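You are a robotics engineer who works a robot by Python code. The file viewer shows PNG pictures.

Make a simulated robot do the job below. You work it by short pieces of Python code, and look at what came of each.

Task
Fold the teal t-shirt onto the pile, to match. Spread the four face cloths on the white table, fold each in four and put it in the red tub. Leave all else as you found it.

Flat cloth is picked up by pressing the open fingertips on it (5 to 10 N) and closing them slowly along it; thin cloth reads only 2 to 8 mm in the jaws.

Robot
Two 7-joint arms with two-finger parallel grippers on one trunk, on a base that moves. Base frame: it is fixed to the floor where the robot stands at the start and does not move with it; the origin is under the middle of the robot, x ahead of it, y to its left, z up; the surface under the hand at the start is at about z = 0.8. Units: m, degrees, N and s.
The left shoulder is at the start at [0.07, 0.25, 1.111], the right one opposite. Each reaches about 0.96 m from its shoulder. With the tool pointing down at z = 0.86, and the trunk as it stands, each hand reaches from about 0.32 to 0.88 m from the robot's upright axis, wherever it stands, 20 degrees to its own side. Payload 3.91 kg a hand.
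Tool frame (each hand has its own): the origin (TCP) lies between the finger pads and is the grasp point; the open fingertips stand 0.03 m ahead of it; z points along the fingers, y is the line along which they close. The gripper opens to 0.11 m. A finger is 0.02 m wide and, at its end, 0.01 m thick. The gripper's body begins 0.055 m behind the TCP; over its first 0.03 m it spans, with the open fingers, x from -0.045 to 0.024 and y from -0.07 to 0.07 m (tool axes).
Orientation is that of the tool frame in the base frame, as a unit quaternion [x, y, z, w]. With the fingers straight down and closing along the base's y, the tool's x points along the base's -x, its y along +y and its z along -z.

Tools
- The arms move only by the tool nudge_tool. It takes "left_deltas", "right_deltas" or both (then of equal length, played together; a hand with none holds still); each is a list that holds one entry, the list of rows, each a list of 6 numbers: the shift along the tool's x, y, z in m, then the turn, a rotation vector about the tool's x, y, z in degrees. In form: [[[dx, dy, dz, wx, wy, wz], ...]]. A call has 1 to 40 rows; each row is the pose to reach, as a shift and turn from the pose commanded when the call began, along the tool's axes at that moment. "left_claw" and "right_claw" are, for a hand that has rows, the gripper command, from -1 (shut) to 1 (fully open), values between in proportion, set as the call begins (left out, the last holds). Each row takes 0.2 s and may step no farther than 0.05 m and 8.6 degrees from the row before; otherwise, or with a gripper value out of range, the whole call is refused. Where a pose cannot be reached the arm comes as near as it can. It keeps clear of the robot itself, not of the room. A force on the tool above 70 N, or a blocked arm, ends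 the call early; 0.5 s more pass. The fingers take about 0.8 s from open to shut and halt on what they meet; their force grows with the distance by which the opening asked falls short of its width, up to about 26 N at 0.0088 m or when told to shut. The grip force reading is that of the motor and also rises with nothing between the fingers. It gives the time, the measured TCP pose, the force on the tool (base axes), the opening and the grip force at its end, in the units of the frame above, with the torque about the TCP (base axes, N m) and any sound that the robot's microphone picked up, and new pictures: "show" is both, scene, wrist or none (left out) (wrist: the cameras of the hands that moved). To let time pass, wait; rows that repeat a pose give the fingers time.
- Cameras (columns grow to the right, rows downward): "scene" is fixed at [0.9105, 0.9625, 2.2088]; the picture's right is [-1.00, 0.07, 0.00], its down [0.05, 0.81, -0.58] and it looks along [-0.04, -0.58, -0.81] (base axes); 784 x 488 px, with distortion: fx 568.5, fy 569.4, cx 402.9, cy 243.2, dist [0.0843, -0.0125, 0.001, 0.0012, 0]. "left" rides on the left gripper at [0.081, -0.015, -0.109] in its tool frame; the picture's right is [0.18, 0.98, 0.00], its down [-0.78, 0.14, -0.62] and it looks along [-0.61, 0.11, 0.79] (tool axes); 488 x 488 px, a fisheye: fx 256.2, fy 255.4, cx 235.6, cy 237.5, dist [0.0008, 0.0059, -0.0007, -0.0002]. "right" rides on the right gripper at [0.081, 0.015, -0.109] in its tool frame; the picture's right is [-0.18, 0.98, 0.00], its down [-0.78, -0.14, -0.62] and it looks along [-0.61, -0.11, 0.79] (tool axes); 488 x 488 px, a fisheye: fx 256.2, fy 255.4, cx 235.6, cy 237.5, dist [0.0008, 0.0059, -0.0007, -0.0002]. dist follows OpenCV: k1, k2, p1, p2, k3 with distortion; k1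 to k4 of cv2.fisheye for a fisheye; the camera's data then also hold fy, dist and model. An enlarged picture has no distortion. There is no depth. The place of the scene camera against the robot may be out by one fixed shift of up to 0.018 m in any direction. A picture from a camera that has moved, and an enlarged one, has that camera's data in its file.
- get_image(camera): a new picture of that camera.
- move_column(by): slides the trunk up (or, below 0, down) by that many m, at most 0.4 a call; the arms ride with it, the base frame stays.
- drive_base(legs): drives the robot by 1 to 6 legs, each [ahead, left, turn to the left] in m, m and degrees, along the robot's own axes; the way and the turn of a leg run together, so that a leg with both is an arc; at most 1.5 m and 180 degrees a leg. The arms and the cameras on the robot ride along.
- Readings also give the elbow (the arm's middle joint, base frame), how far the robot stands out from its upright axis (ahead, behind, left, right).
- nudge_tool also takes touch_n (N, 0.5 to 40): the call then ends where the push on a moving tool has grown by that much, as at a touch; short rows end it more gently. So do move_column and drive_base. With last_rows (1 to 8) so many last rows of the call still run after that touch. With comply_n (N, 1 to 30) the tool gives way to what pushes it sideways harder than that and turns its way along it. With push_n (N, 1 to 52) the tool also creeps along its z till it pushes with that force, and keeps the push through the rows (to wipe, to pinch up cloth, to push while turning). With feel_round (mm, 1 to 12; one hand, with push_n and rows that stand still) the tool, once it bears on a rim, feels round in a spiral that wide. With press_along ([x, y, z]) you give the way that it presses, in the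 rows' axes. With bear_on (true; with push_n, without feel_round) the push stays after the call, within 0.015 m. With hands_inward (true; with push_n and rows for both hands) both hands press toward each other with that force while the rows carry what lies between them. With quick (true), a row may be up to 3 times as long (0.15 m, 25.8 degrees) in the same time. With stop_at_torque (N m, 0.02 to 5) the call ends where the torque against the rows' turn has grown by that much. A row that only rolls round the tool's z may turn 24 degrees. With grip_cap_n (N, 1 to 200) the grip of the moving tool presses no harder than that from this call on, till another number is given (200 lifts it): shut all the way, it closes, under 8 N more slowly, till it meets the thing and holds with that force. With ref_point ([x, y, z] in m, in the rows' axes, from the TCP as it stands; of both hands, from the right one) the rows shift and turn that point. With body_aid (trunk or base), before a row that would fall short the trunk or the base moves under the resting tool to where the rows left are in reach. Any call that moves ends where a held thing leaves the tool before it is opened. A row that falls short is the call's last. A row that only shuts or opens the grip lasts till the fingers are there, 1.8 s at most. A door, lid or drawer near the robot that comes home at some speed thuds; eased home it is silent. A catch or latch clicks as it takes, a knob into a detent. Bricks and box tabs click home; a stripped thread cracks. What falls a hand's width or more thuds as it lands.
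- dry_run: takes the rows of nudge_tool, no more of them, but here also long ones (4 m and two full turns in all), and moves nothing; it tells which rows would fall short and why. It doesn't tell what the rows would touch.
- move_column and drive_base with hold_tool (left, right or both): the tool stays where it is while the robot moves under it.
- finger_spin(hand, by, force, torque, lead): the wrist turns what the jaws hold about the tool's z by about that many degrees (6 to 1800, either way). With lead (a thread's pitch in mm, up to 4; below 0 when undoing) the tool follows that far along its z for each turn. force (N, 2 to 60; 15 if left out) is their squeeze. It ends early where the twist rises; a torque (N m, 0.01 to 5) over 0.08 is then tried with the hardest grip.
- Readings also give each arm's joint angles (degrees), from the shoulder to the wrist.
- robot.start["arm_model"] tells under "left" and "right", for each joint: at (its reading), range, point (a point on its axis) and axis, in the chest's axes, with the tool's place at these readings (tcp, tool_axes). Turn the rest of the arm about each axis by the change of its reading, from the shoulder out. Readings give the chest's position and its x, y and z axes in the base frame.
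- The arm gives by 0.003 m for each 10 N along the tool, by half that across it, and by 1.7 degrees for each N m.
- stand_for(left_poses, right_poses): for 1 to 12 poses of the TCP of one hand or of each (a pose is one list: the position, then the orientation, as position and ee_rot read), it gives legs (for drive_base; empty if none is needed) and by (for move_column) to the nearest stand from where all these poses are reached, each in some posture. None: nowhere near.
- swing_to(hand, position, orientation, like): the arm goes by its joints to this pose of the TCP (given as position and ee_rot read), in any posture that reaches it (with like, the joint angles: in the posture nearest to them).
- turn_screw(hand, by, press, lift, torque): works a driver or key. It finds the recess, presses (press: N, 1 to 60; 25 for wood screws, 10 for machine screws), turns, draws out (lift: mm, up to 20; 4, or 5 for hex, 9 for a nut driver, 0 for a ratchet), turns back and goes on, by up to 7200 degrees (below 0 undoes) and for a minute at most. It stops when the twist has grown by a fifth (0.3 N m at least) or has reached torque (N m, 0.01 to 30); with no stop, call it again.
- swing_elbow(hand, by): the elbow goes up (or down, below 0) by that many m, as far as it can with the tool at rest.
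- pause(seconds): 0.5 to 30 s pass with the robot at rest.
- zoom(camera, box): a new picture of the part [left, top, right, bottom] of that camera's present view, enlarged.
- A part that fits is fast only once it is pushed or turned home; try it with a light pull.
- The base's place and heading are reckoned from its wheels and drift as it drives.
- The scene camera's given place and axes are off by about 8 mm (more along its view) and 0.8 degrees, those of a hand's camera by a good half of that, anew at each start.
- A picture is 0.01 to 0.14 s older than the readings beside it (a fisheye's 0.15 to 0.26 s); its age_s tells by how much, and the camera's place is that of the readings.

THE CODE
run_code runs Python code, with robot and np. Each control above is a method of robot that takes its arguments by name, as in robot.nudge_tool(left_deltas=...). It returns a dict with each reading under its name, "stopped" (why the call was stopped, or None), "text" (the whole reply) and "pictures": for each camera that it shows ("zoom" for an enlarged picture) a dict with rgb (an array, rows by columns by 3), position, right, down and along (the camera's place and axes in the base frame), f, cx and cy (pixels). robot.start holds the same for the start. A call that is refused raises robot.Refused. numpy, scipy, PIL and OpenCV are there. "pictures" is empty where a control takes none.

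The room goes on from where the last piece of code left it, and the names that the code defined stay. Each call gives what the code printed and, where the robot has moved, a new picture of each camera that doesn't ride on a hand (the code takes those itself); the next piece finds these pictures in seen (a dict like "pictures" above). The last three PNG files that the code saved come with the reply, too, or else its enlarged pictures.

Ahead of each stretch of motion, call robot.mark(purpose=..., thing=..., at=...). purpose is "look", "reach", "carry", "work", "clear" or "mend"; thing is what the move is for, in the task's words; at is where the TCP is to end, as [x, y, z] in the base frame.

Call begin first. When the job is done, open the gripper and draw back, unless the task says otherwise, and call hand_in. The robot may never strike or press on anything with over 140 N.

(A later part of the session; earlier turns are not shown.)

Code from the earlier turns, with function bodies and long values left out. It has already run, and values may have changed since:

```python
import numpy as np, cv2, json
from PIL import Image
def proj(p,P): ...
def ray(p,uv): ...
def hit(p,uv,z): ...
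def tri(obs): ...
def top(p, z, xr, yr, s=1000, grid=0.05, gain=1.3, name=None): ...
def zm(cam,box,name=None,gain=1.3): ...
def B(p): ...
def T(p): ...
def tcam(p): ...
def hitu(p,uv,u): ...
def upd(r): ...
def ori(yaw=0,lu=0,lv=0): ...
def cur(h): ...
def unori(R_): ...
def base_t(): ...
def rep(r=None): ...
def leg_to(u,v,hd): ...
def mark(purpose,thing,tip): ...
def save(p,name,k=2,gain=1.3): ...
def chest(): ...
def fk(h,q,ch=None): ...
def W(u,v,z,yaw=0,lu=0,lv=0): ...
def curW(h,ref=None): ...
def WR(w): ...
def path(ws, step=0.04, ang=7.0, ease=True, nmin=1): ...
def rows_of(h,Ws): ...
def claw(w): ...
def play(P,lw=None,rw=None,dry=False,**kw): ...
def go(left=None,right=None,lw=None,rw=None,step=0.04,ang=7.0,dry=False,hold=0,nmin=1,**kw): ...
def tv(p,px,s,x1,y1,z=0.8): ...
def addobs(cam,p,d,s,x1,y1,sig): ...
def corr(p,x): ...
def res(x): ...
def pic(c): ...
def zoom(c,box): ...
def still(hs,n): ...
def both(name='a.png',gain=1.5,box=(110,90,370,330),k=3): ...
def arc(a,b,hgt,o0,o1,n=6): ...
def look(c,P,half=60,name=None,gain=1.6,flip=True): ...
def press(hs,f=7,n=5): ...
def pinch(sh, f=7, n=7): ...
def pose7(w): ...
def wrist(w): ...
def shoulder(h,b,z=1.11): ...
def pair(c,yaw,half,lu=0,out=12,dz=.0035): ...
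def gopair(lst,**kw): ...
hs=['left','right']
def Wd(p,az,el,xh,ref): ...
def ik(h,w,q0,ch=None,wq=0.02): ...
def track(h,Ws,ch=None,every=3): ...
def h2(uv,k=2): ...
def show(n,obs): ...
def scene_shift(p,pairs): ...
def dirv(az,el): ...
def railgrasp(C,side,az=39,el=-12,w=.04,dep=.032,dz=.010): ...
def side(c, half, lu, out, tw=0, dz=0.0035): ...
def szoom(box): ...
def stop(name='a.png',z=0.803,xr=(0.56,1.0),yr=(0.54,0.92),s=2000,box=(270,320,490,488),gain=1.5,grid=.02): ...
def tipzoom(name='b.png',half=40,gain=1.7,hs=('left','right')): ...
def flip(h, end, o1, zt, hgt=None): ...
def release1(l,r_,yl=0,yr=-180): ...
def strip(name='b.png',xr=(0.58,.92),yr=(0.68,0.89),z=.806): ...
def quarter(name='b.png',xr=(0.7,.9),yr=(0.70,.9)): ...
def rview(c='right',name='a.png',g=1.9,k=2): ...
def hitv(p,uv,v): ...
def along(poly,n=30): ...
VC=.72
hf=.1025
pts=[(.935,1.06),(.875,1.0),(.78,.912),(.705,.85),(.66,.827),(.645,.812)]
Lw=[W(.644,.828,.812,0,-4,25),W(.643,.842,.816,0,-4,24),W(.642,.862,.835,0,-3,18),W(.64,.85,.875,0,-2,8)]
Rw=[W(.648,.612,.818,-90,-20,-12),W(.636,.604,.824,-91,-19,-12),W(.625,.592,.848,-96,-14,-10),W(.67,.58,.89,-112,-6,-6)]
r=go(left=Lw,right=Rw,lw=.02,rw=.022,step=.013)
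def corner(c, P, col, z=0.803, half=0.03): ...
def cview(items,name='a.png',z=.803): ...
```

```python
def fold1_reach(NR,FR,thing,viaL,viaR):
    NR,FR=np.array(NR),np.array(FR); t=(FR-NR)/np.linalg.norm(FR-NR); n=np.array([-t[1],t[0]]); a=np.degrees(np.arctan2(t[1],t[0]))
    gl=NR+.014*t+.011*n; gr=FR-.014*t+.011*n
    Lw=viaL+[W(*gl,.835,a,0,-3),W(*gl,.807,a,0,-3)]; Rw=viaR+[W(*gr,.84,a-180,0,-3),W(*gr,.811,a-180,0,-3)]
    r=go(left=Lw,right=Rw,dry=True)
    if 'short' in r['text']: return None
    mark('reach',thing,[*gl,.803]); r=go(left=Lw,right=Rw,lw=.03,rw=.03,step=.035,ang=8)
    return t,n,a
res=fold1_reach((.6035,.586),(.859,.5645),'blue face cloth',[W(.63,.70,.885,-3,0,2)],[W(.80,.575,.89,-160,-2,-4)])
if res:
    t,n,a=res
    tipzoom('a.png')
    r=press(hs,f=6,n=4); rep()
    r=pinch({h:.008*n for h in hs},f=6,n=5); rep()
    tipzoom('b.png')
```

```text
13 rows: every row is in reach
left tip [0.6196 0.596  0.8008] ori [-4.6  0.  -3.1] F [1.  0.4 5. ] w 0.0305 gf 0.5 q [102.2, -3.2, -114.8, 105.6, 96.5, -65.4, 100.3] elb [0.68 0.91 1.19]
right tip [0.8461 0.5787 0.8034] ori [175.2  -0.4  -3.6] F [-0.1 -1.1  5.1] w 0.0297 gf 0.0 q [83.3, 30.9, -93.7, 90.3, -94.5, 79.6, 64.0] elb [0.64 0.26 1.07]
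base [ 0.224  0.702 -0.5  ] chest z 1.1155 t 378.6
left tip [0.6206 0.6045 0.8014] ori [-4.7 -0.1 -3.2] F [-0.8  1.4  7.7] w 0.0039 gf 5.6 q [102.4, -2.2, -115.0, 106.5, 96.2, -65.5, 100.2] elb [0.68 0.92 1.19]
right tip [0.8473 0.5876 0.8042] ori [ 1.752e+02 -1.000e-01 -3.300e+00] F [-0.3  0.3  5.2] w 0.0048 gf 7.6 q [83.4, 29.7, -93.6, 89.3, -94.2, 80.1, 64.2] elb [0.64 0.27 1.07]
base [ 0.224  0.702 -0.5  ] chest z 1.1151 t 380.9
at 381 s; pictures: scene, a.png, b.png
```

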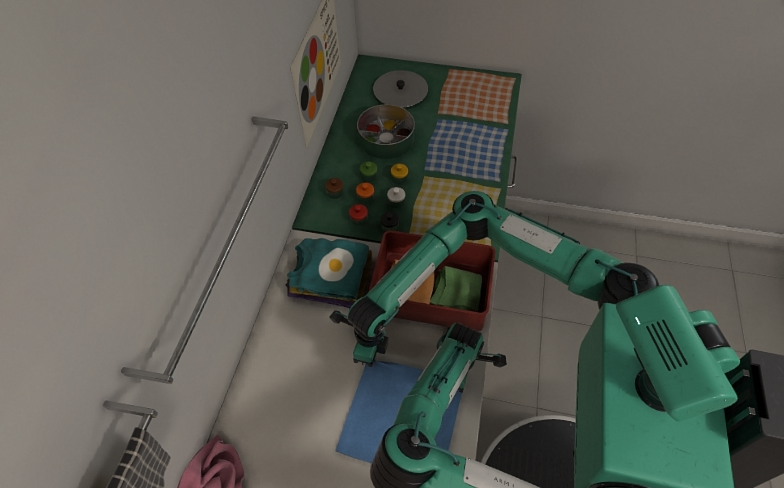

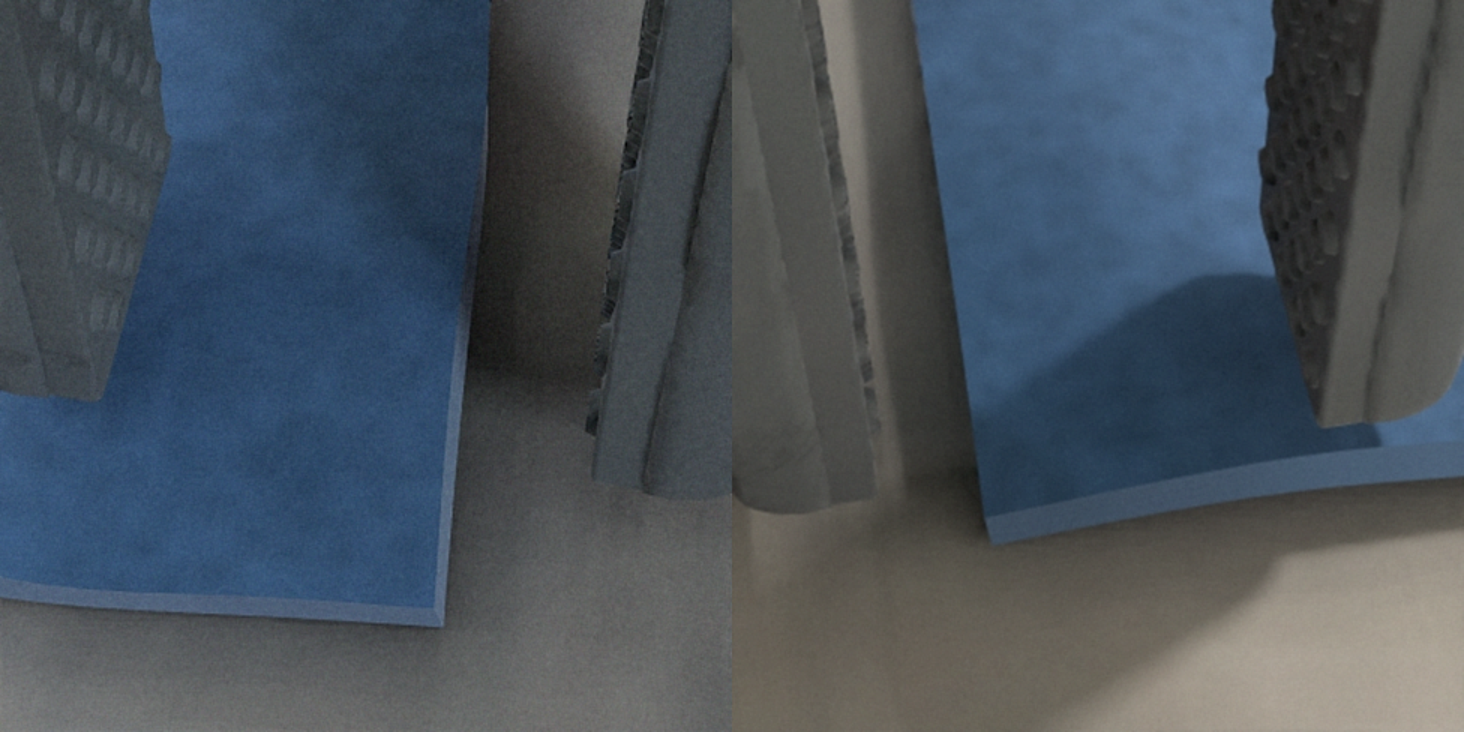

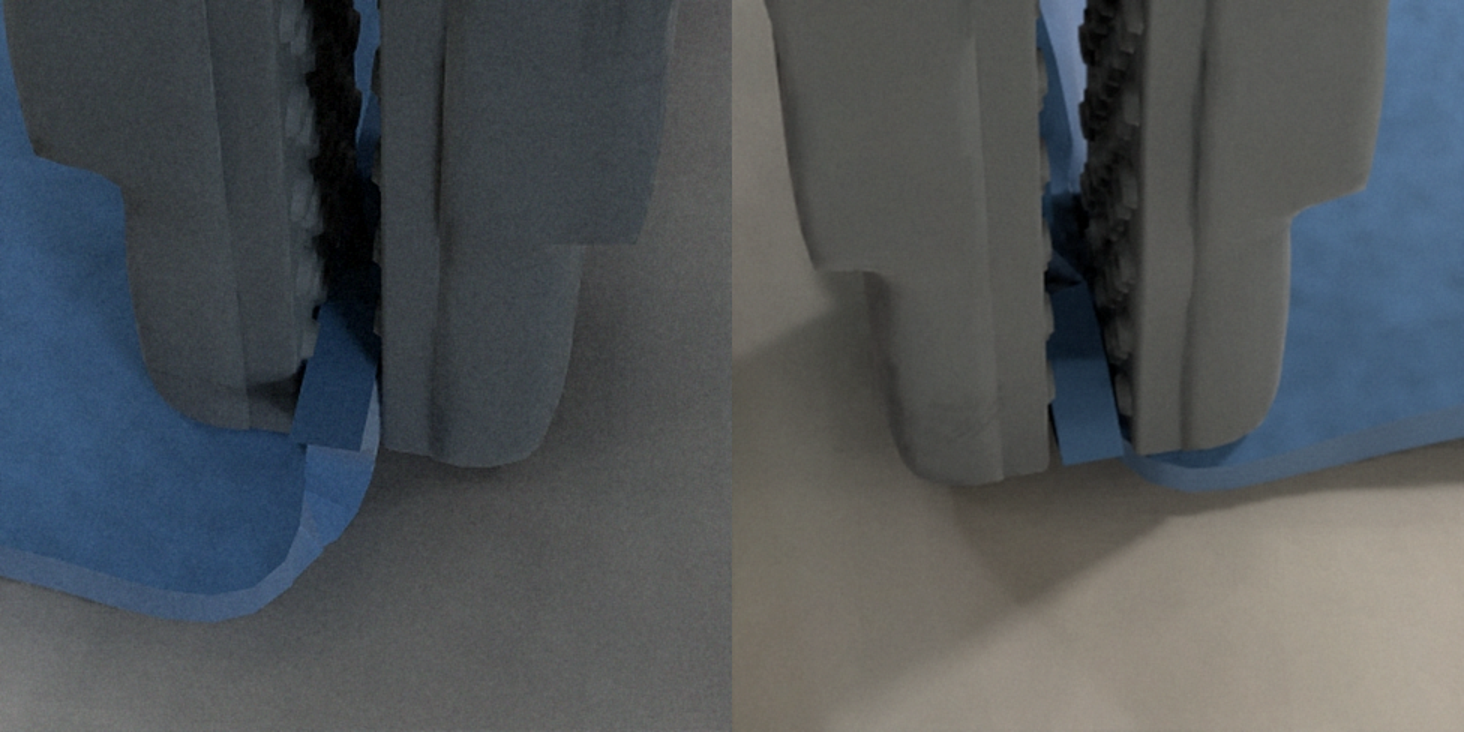

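```python
Lw=flip('left',(.6375,.818),[a,0,23],.815); Rw=flip('right',(.8635,.799),[a-180,-5,22],.819)
r=go(left=Lw,right=Rw,dry=True)
if 'short' not in r['text']:
    mark('work','blue face cloth',[.6375,.818,.815]); r=go(left=Lw,right=Rw,lw=0,rw=0,step=.028); rep()
    strip('b.png',xr=(.57,.92),yr=(.67,.88)); both('a.png',box=(0,0,488,488),k=1.6)
```

```text
10 rows: every row is in reach
left tip [0.6373 0.8177 0.8119] ori [-4.6  0.1 23.1] F [-0.2  0.3  0.7] w 0.0034 gf 5.2 q [98.1, 49.8, -117.5, 130.7, 83.9, -47.8, 75.0] elb [0.57 1.24 1.14]
right tip [0.8628 0.7974 0.8146] ori [175.2  -5.1  22. ] F [-0.4  0.8  0.4] w 0.0042 gf 6.4 q [87.5, -12.5, -103.0, 54.3, -98.2, 96.6, 71.6] elb [0.67 0.55 1.09]
base [ 0.224  0.702 -0.5  ] chest z 1.1139 t 384.7
at 385 s; pictures: scene, b.png, a.png
```

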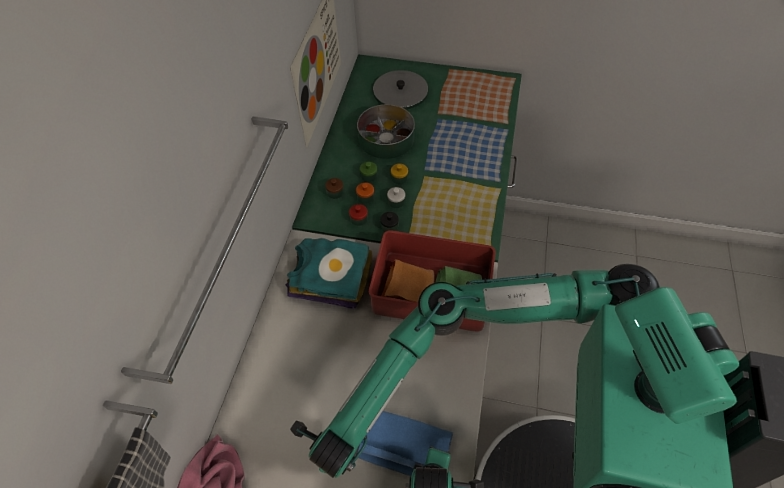

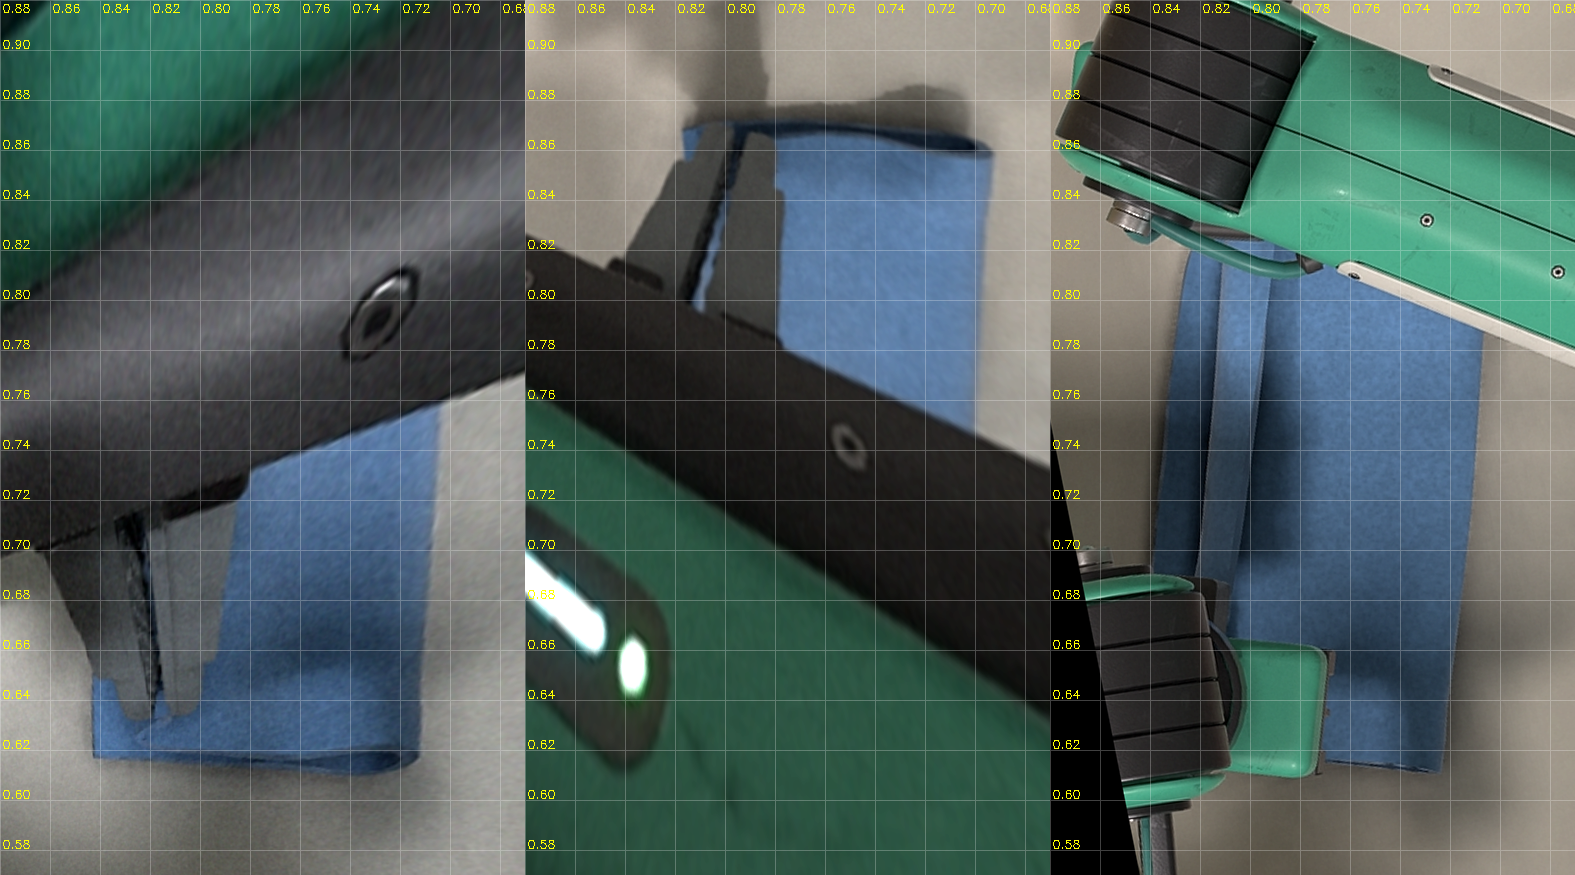

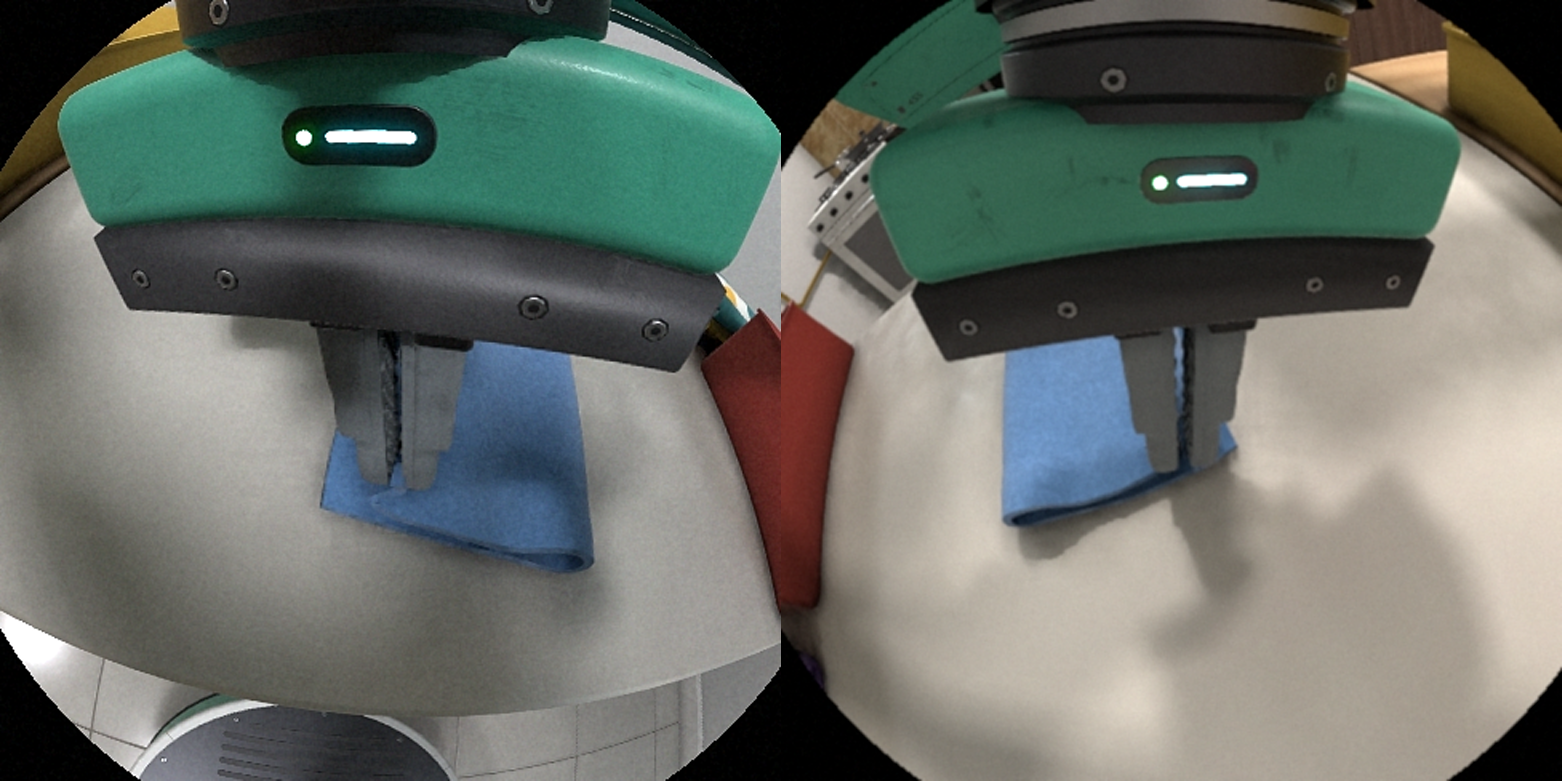

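```python
mark('clear','blue face cloth',[.635,.84,.875])
def rel1(a):
    l=curW('left',a); r_=curW('right',a-180)
    Lw=[l+[0,.002,.002,0,0,-2],l+[.001,.012,.012,0,0,-4],l+[0,.024,.04,-10,0,-6],l+[-.004,.026,.065,-32,0,-6]]
    Rw=[r_+[0,.002,.002,0,0,-2],r_+[.001,.012,.012,0,0,-4],r_+[-.005,.02,.04,8,0,-12],r_+[-.04,-.01,.07,28,2,-24]]
    r=go(left=Lw[:1],right=Rw[:1],lw=.024,rw=.024,nmin=2)
    return go(left=Lw[1:],right=Rw[1:],step=.02,ang=8)
r=rel1(a); rep()
strip('b.png',xr=(.57,.92),yr=(.67,.88)); both('a.png',box=(0,0,488,488),k=1.6)
```

```text
left tip [0.6327 0.8437 0.8768] ori [-36.4   0.2  17.1] F [-0.4 -0.1  0. ] w 0.0235 gf 0.0 q [107.6, 52.1, -115.1, 133.6, 93.8, -57.9, 41.7] elb [0.54 1.25 1.19]
right tip [0.823  0.788  0.8849] ori [-156.7   -3.1   -2.2] F [-0.3 -0.1 -0.5] w 0.0241 gf 0.1 q [89.9, 5.9, -91.2, 80.8, -92.7, 85.8, 51.3] elb [0.69 0.43 1.11]
base [ 0.224  0.702 -0.5  ] chest z 1.116 t 387.4
at 387 s; pictures: scene, b.png, a.png
```

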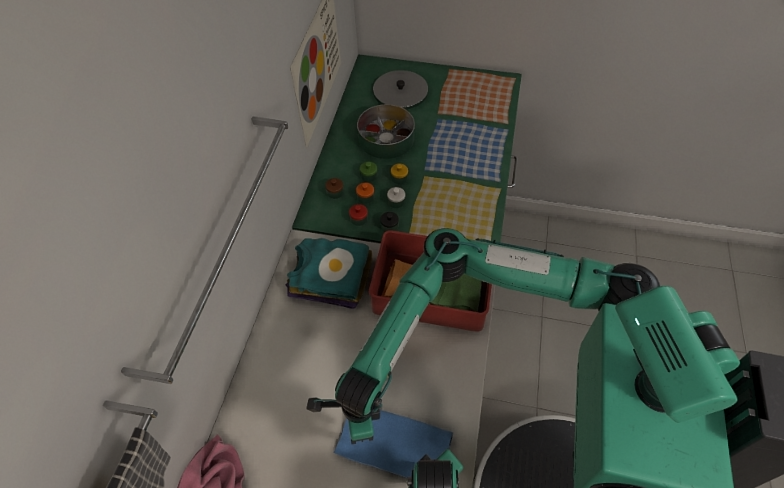

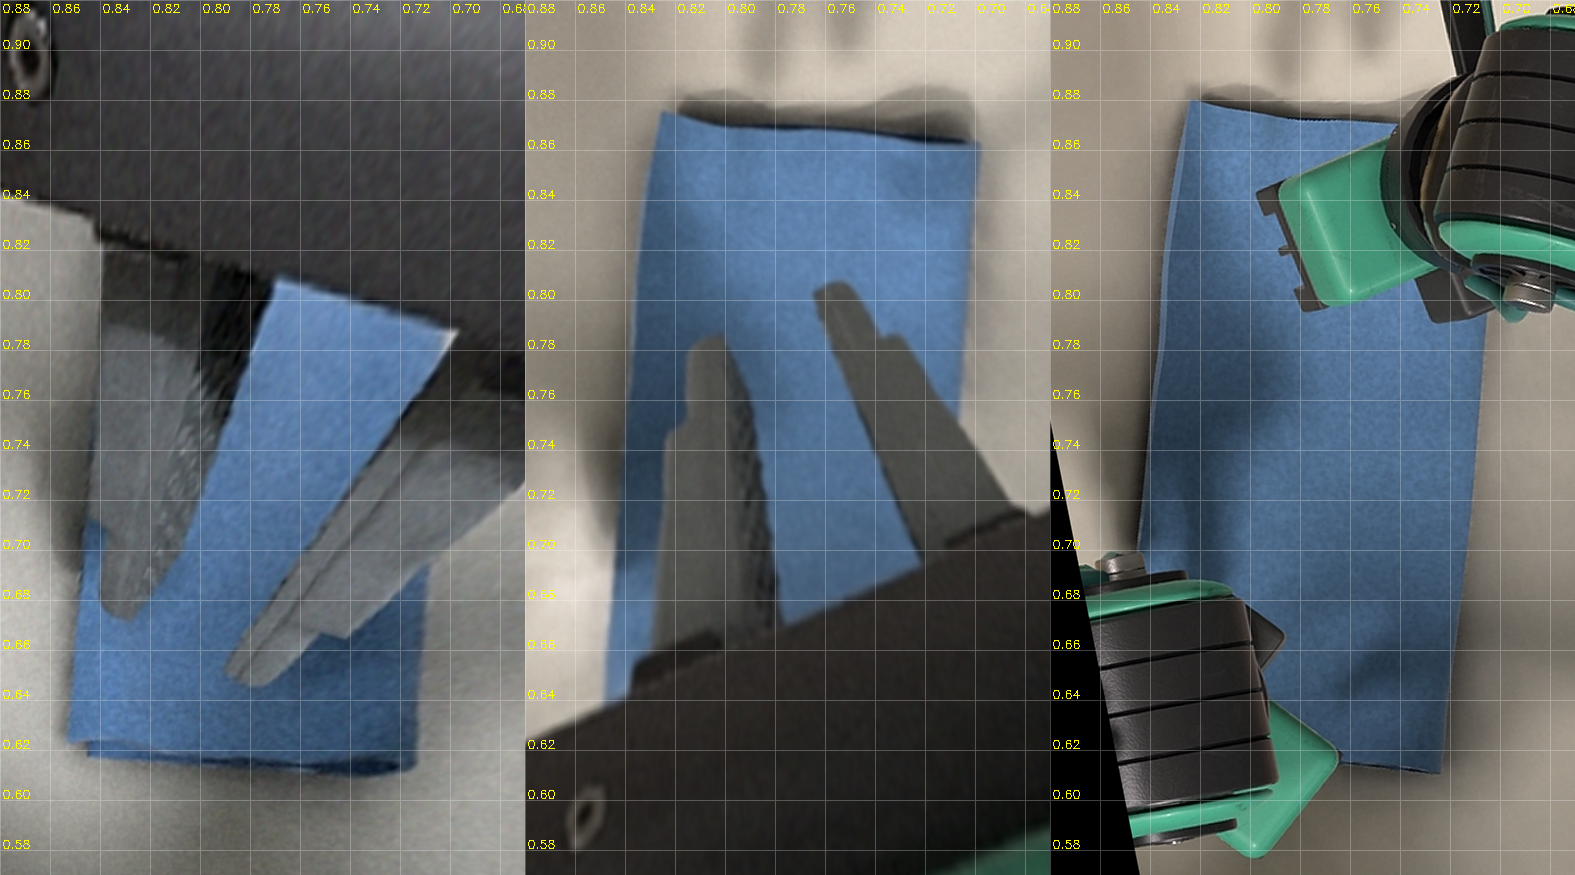

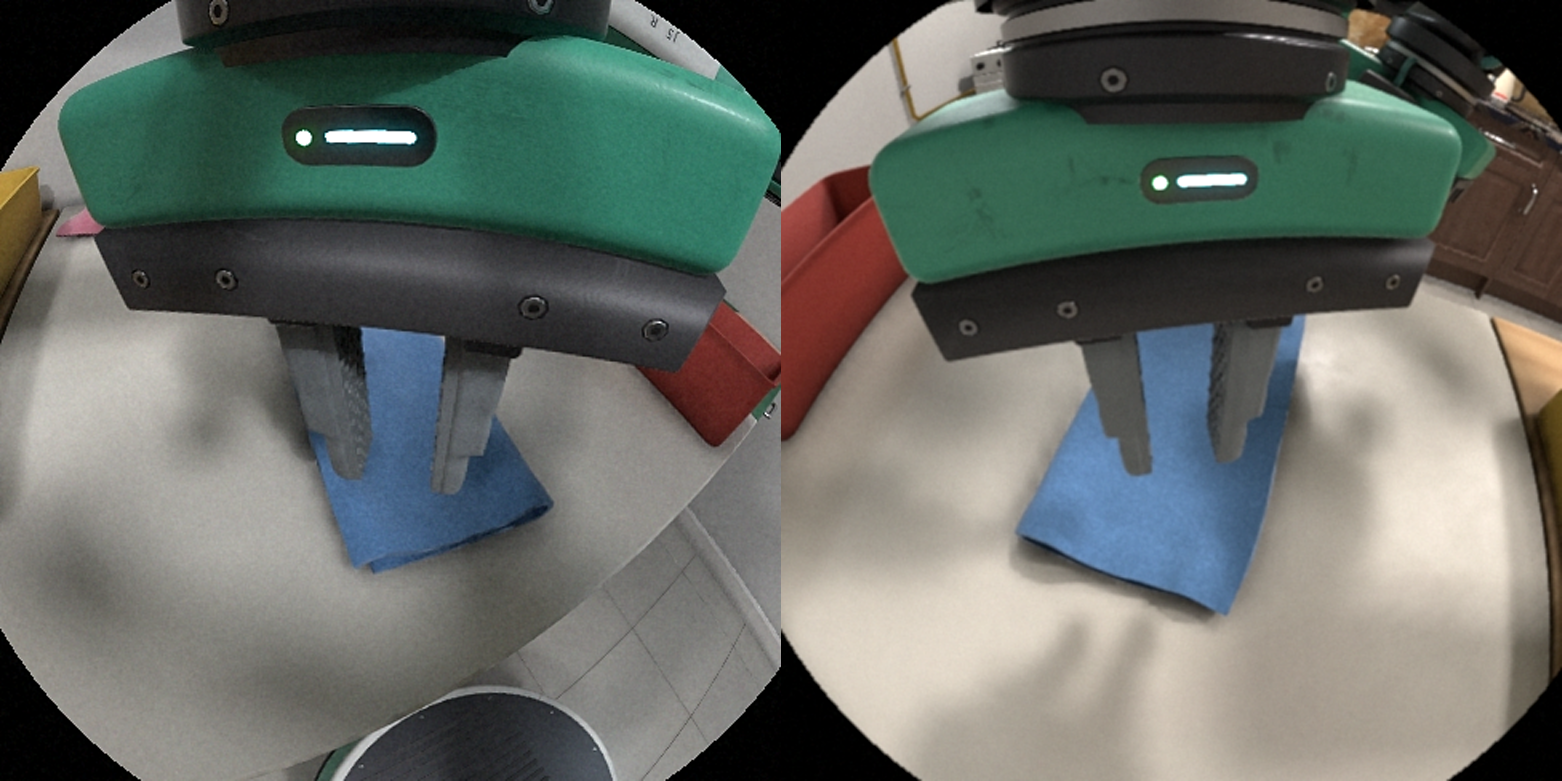

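```python
def fold2_reach(NL,NR,a,thing,viaL,viaR):
    t=np.array([np.cos(np.radians(a)),np.sin(np.radians(a))]); n=np.array([-t[1],t[0]])
    gl=np.array(NL)+.029*t-.016*n; gr=np.array(NR)+.029*t+.016*n
    ll=20*n; lr=-20*n
    Lw=viaL+[W(*gl,.84,a-90,*ll),W(*gl,.8125,a-90,*ll)]; Rw=viaR+[W(*gr,.845,a-90,*lr),W(*gr,.8165,a-90,*lr)]
    r=go(left=Lw,right=Rw,dry=True)
    if 'short' in r['text']: return None
    mark('reach',thing,[*gl,.808]); r=go(left=Lw,right=Rw,lw=.042,rw=.042,step=.035,ang=8)
    return t,n
res=fold2_reach((.621,.844),(.611,.714),-4.2,'blue face cloth',[W(.645,.84,.875,-75,0,20)],[W(.70,.72,.885,-110,-2,-18)])
if res:
    t,n=res; a=-4.2
    tipzoom('a.png',half=55)
    r=press(hs,f=7,n=4); rep()
    r=pinch({h:.012*t for h in hs},f=7,n=7); rep()
    tipzoom('b.png',half=55)
```

```text
12 rows: every row is in reach
left tip [0.6488 0.8233 0.8067] ori [-94.2   1.6  20.2] F [-0.5  1.9  7.8] w 0.0423 gf 0.0 q [97.1, 48.5, -116.4, 127.5, 86.8, -51.0, -17.3] elb [0.57 1.24 1.14]
right tip [0.6414 0.7317 0.8052] ori [-94.5  -1.5 -19.8] F [-0.2 -1.   5.1] w 0.0417 gf 0.0 q [77.8, 26.8, -94.6, 121.2, -108.0, 67.4, 10.0] elb [0.64 0.29 1.04]
base [ 0.224  0.702 -0.5  ] chest z 1.1155 t 392.9
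left tip [0.6606 0.8211 0.8072] ori [-94.5   1.4  19.9] F [0.9 0.1 7. ] w 0.0081 gf 15.8 q [96.9, 47.6, -115.8, 125.6, 87.9, -51.4, -18.8] elb [0.58 1.23 1.14]
right tip [0.6534 0.7319 0.8054] ori [-94.2  -1.2 -20.3] F [-0.9  0.5  7.5] w 0.009 gf 25.2 q [77.8, 27.0, -94.1, 119.3, -106.6, 66.8, 7.4] elb [0.64 0.29 1.04]
base [ 0.224  0.702 -0.5  ] chest z 1.1155 t 396.1
at 396 s; pictures: scene, a.png, b.png
```

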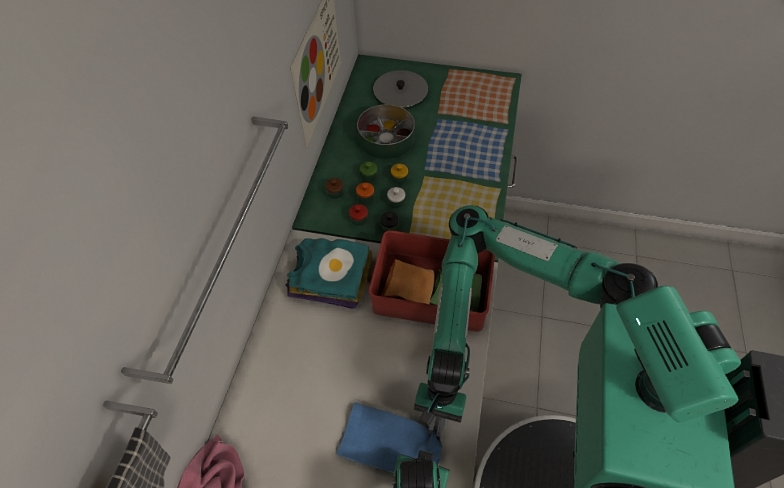

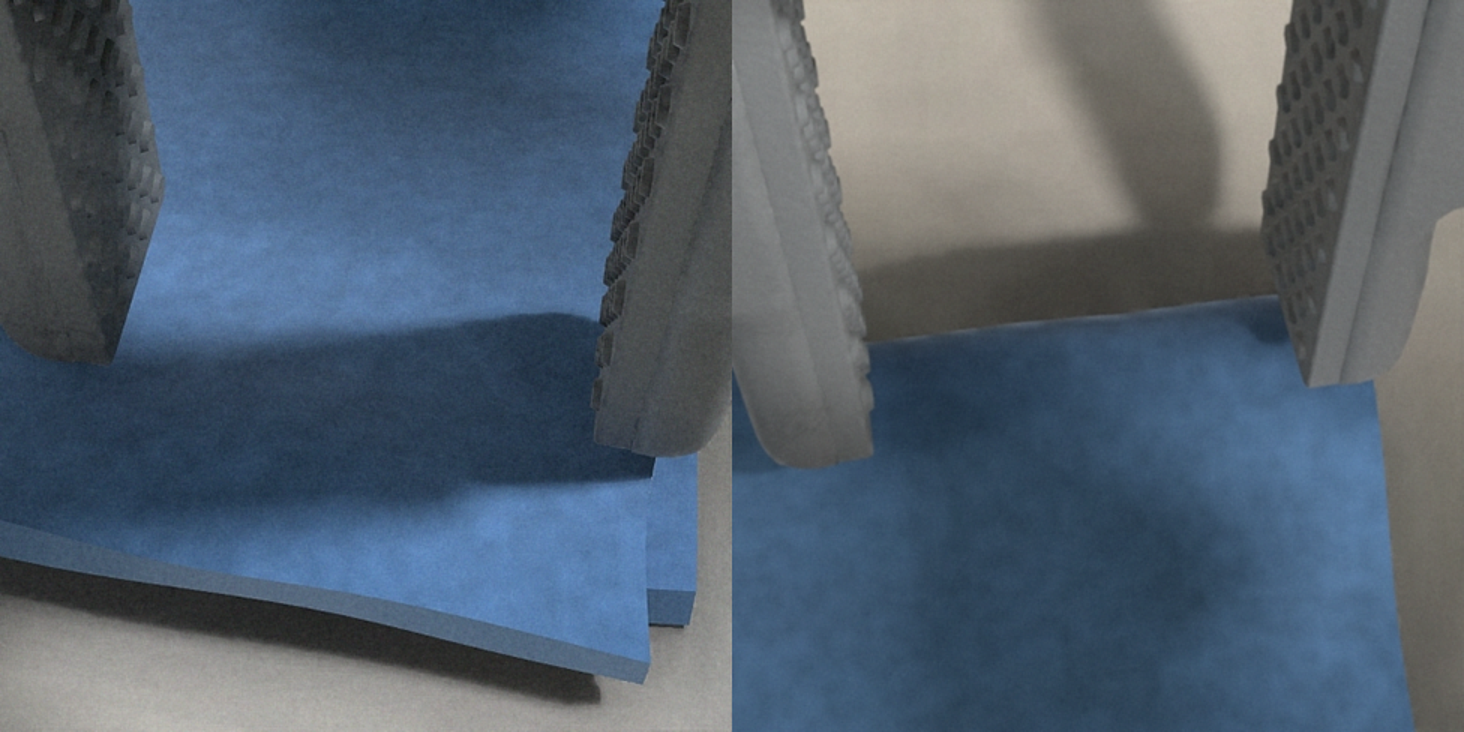

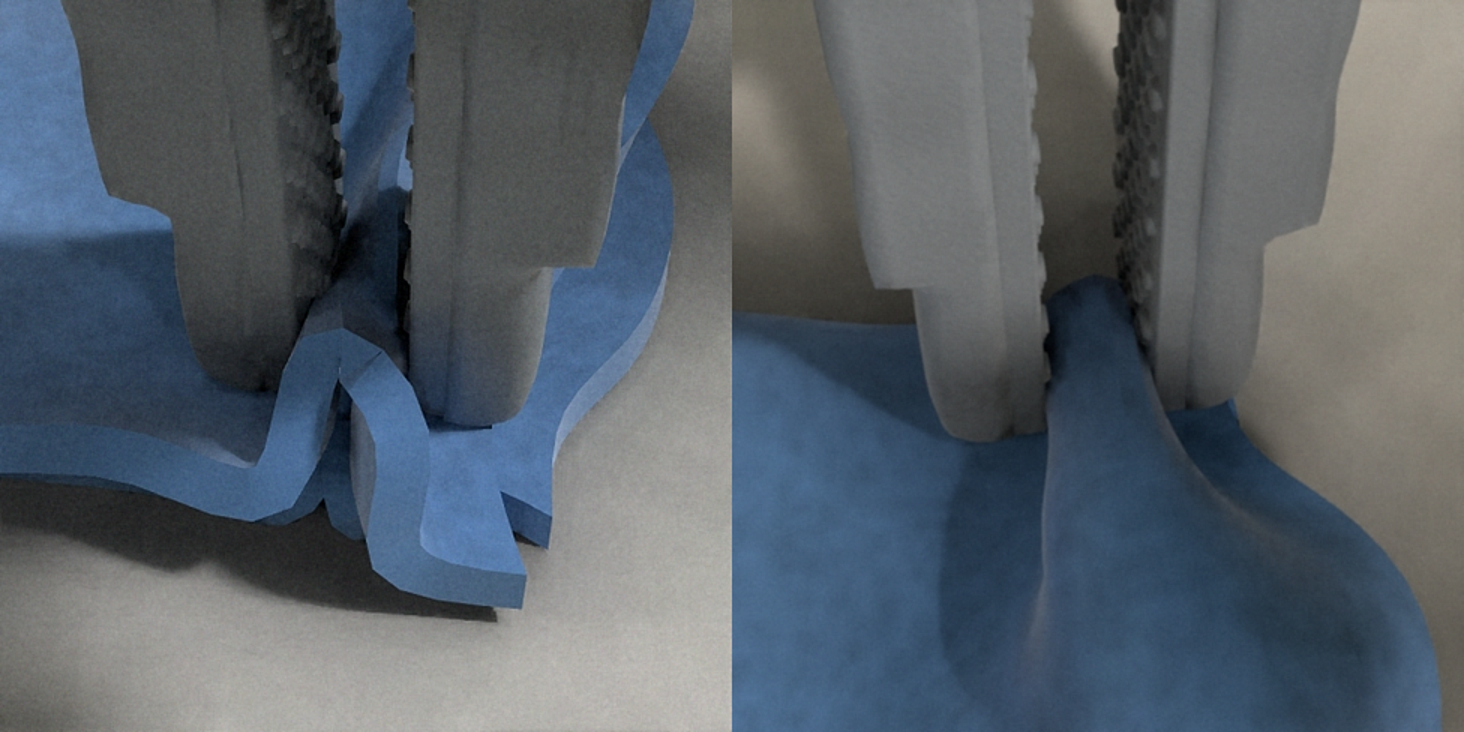

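```python
Lw=flip('left',(.827,.809),[a-90,24,18],.823); Rw=flip('right',(.820,.720),[a-90,22,-20],.826)
r=go(left=Lw,right=Rw,dry=True)
if 'short' not in r['text']:
    mark('work','blue face cloth',[.827,.809,.823]); r=go(left=Lw,right=Rw,step=.025); rep()
    tipzoom('b.png',half=90); both('a.png',box=(0,0,488,488),k=1.6)
```

```text
8 rows: every row is in reach
left tip [0.8265 0.8098 0.8204] ori [-94.   23.9  18.2] F [ 1.3 -1.5  2.3] w 0.0073 gf 13.5 q [90.6, 28.8, -106.8, 76.4, 124.9, -78.7, -54.0] elb [0.65 1.13 1.11]
right tip [0.8196 0.7193 0.8238] ori [-94.5  21.9 -19.9] F [0.1 0.7 0.8] w 0.0081 gf 22.0 q [77.7, 16.6, -84.7, 72.5, -72.6, 84.6, -32.3] elb [0.67 0.35 1.04]
base [ 0.224  0.702 -0.5  ] chest z 1.1159 t 398.9
at 399 s; pictures: scene, b.png, a.png
```

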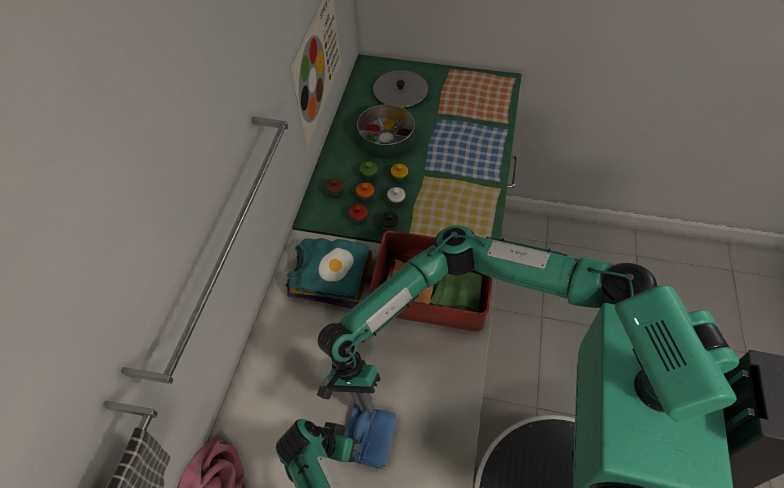

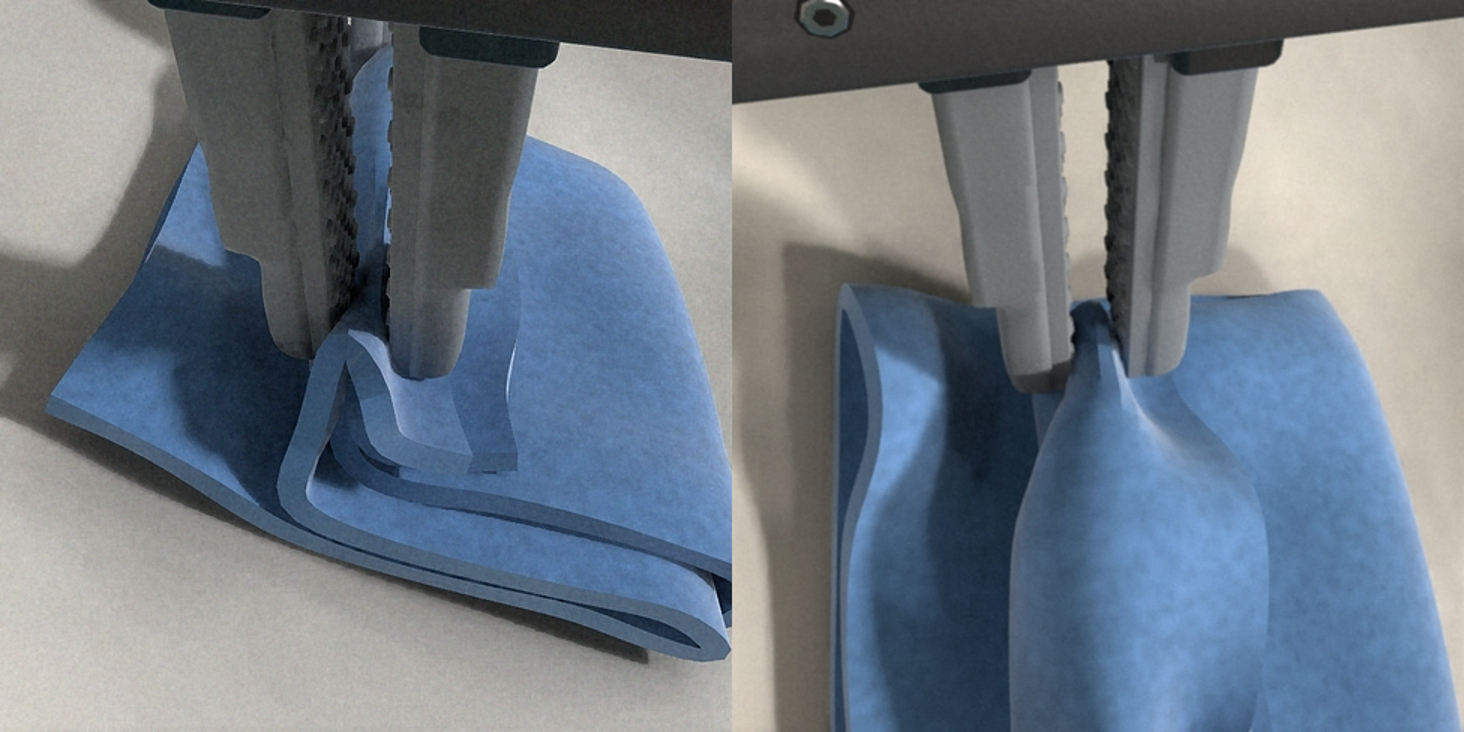

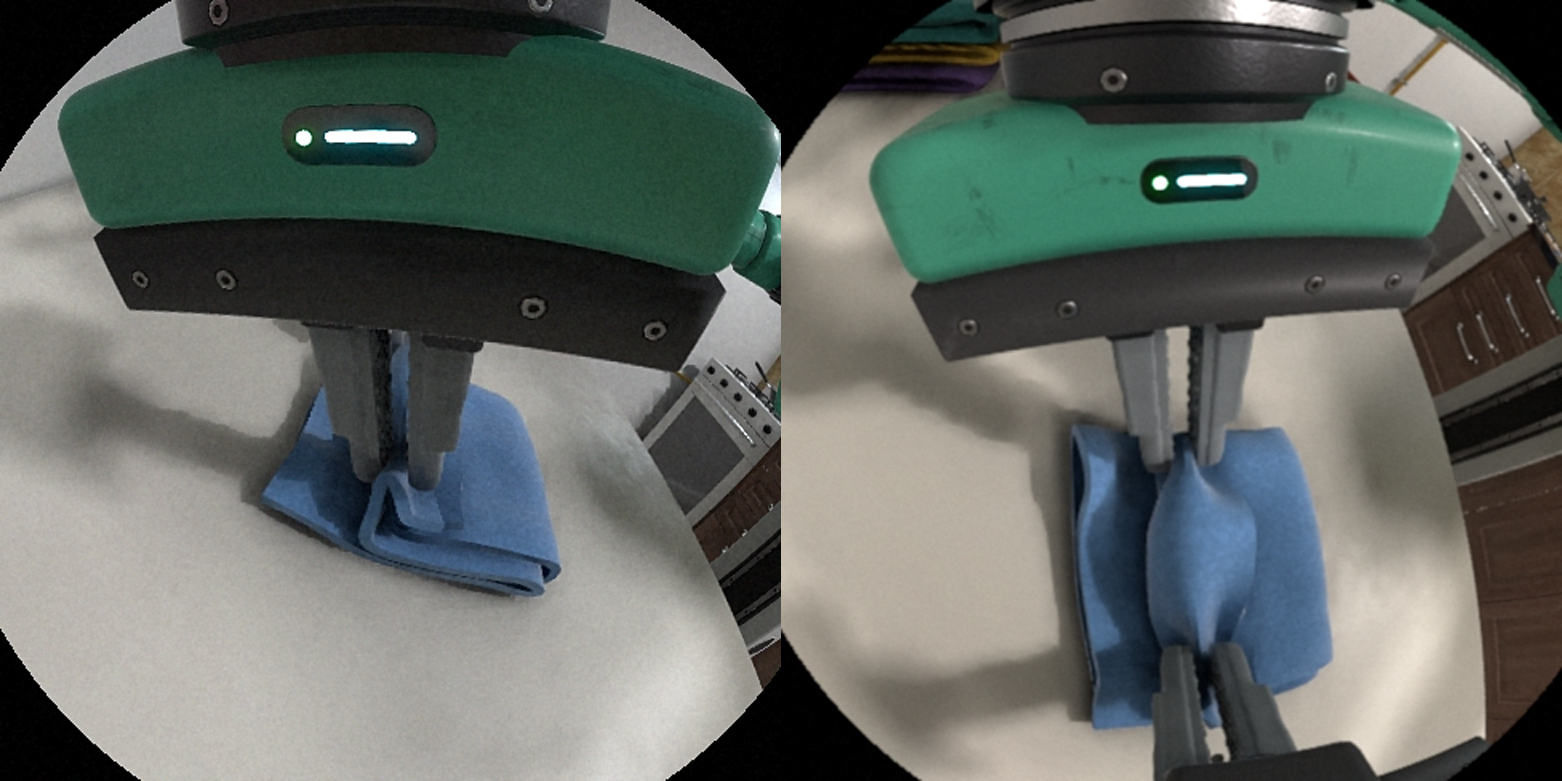

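```python
mark('clear','blue face cloth',[.87,.81,.87])
l=curW('left',-94); r_=curW('right',-94)
r=go(left=[l+[.008,0,.004,0,-3,0]],right=[r_+[.008,0,.004,0,-3,0]],lw=.034,rw=.034,nmin=3)
tipzoom('a.png',half=90)
r=go(left=[l+[.028,-.001,.012,0,-8,0],l+[.05,.005,.03,0,-14,0]],right=[r_+[.028,-.002,.012,0,-8,0],r_+[.05,-.006,.03,0,-14,0]],step=.014); rep()
tipzoom('b.png',half=110)
```

```text
left tip [0.876  0.8147 0.8501] ori [-93.8   9.9  18.4] F [ 0.3 -0.  -0.4] w 0.0342 gf 0.2 q [94.7, 30.3, -106.4, 78.3, 117.6, -71.2, -52.4] elb [0.65 1.13 1.14]
right tip [0.8699 0.7143 0.8541] ori [-94.1   8.2 -19.6] F [-0.3 -0.1 -1. ] w 0.0342 gf 0.0 q [81.8, 17.8, -84.8, 74.4, -80.5, 78.8, -31.8] elb [0.67 0.35 1.06]
base [ 0.224  0.702 -0.5  ] chest z 1.1157 t 401.9
at 402 s; pictures: scene, a.png, b.png
```

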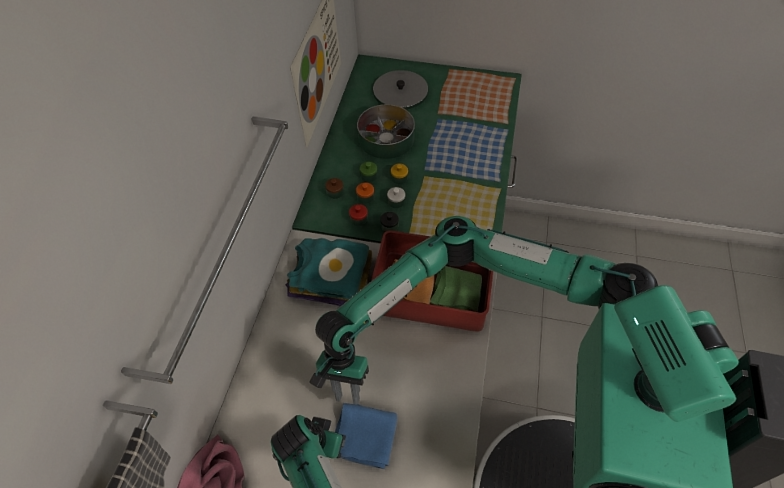

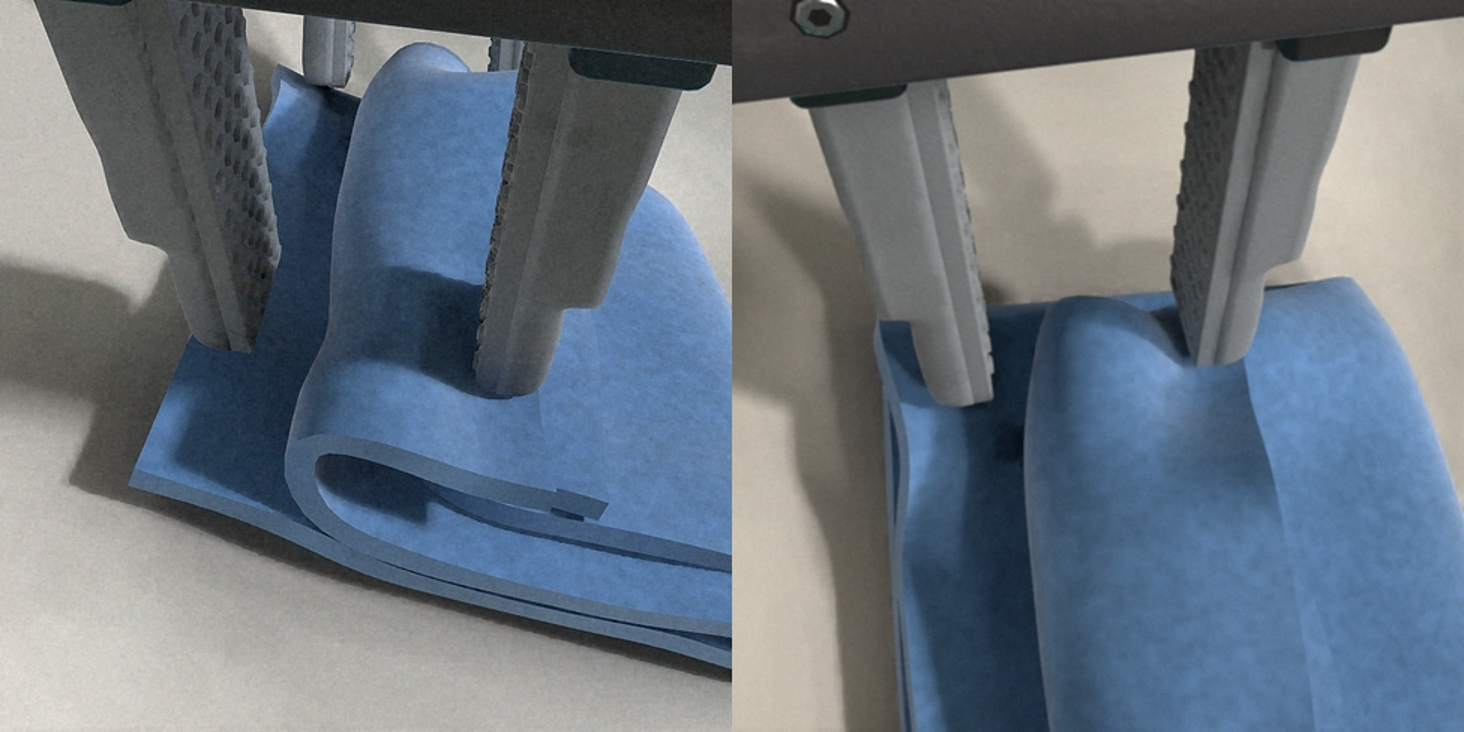

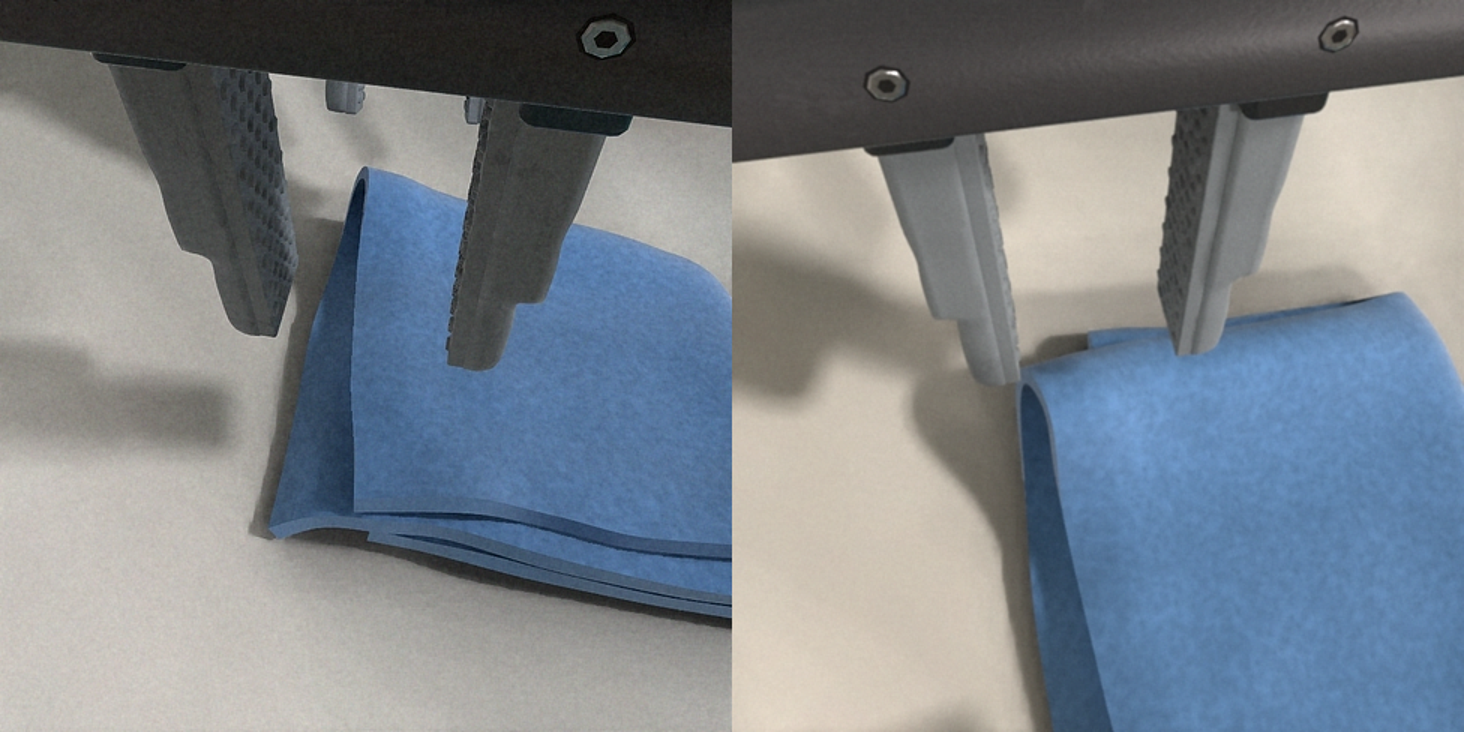

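```python
b=top(pic('right'),0.812,(.71,.91),(.67,.87),s=3500,gain=1.6,grid=.02); c=top(szoom((320,385,420,480)),0.812,(.71,.91),(.67,.87),s=3500,gain=1.6,grid=.02)
Image.fromarray(np.hstack([b,c])).save('a.png')
p=szoom([175,425,265,488]); save(p,'b.png',1.5,1.7)
```

```text
at 402 s; pictures: a.png, b.png
```

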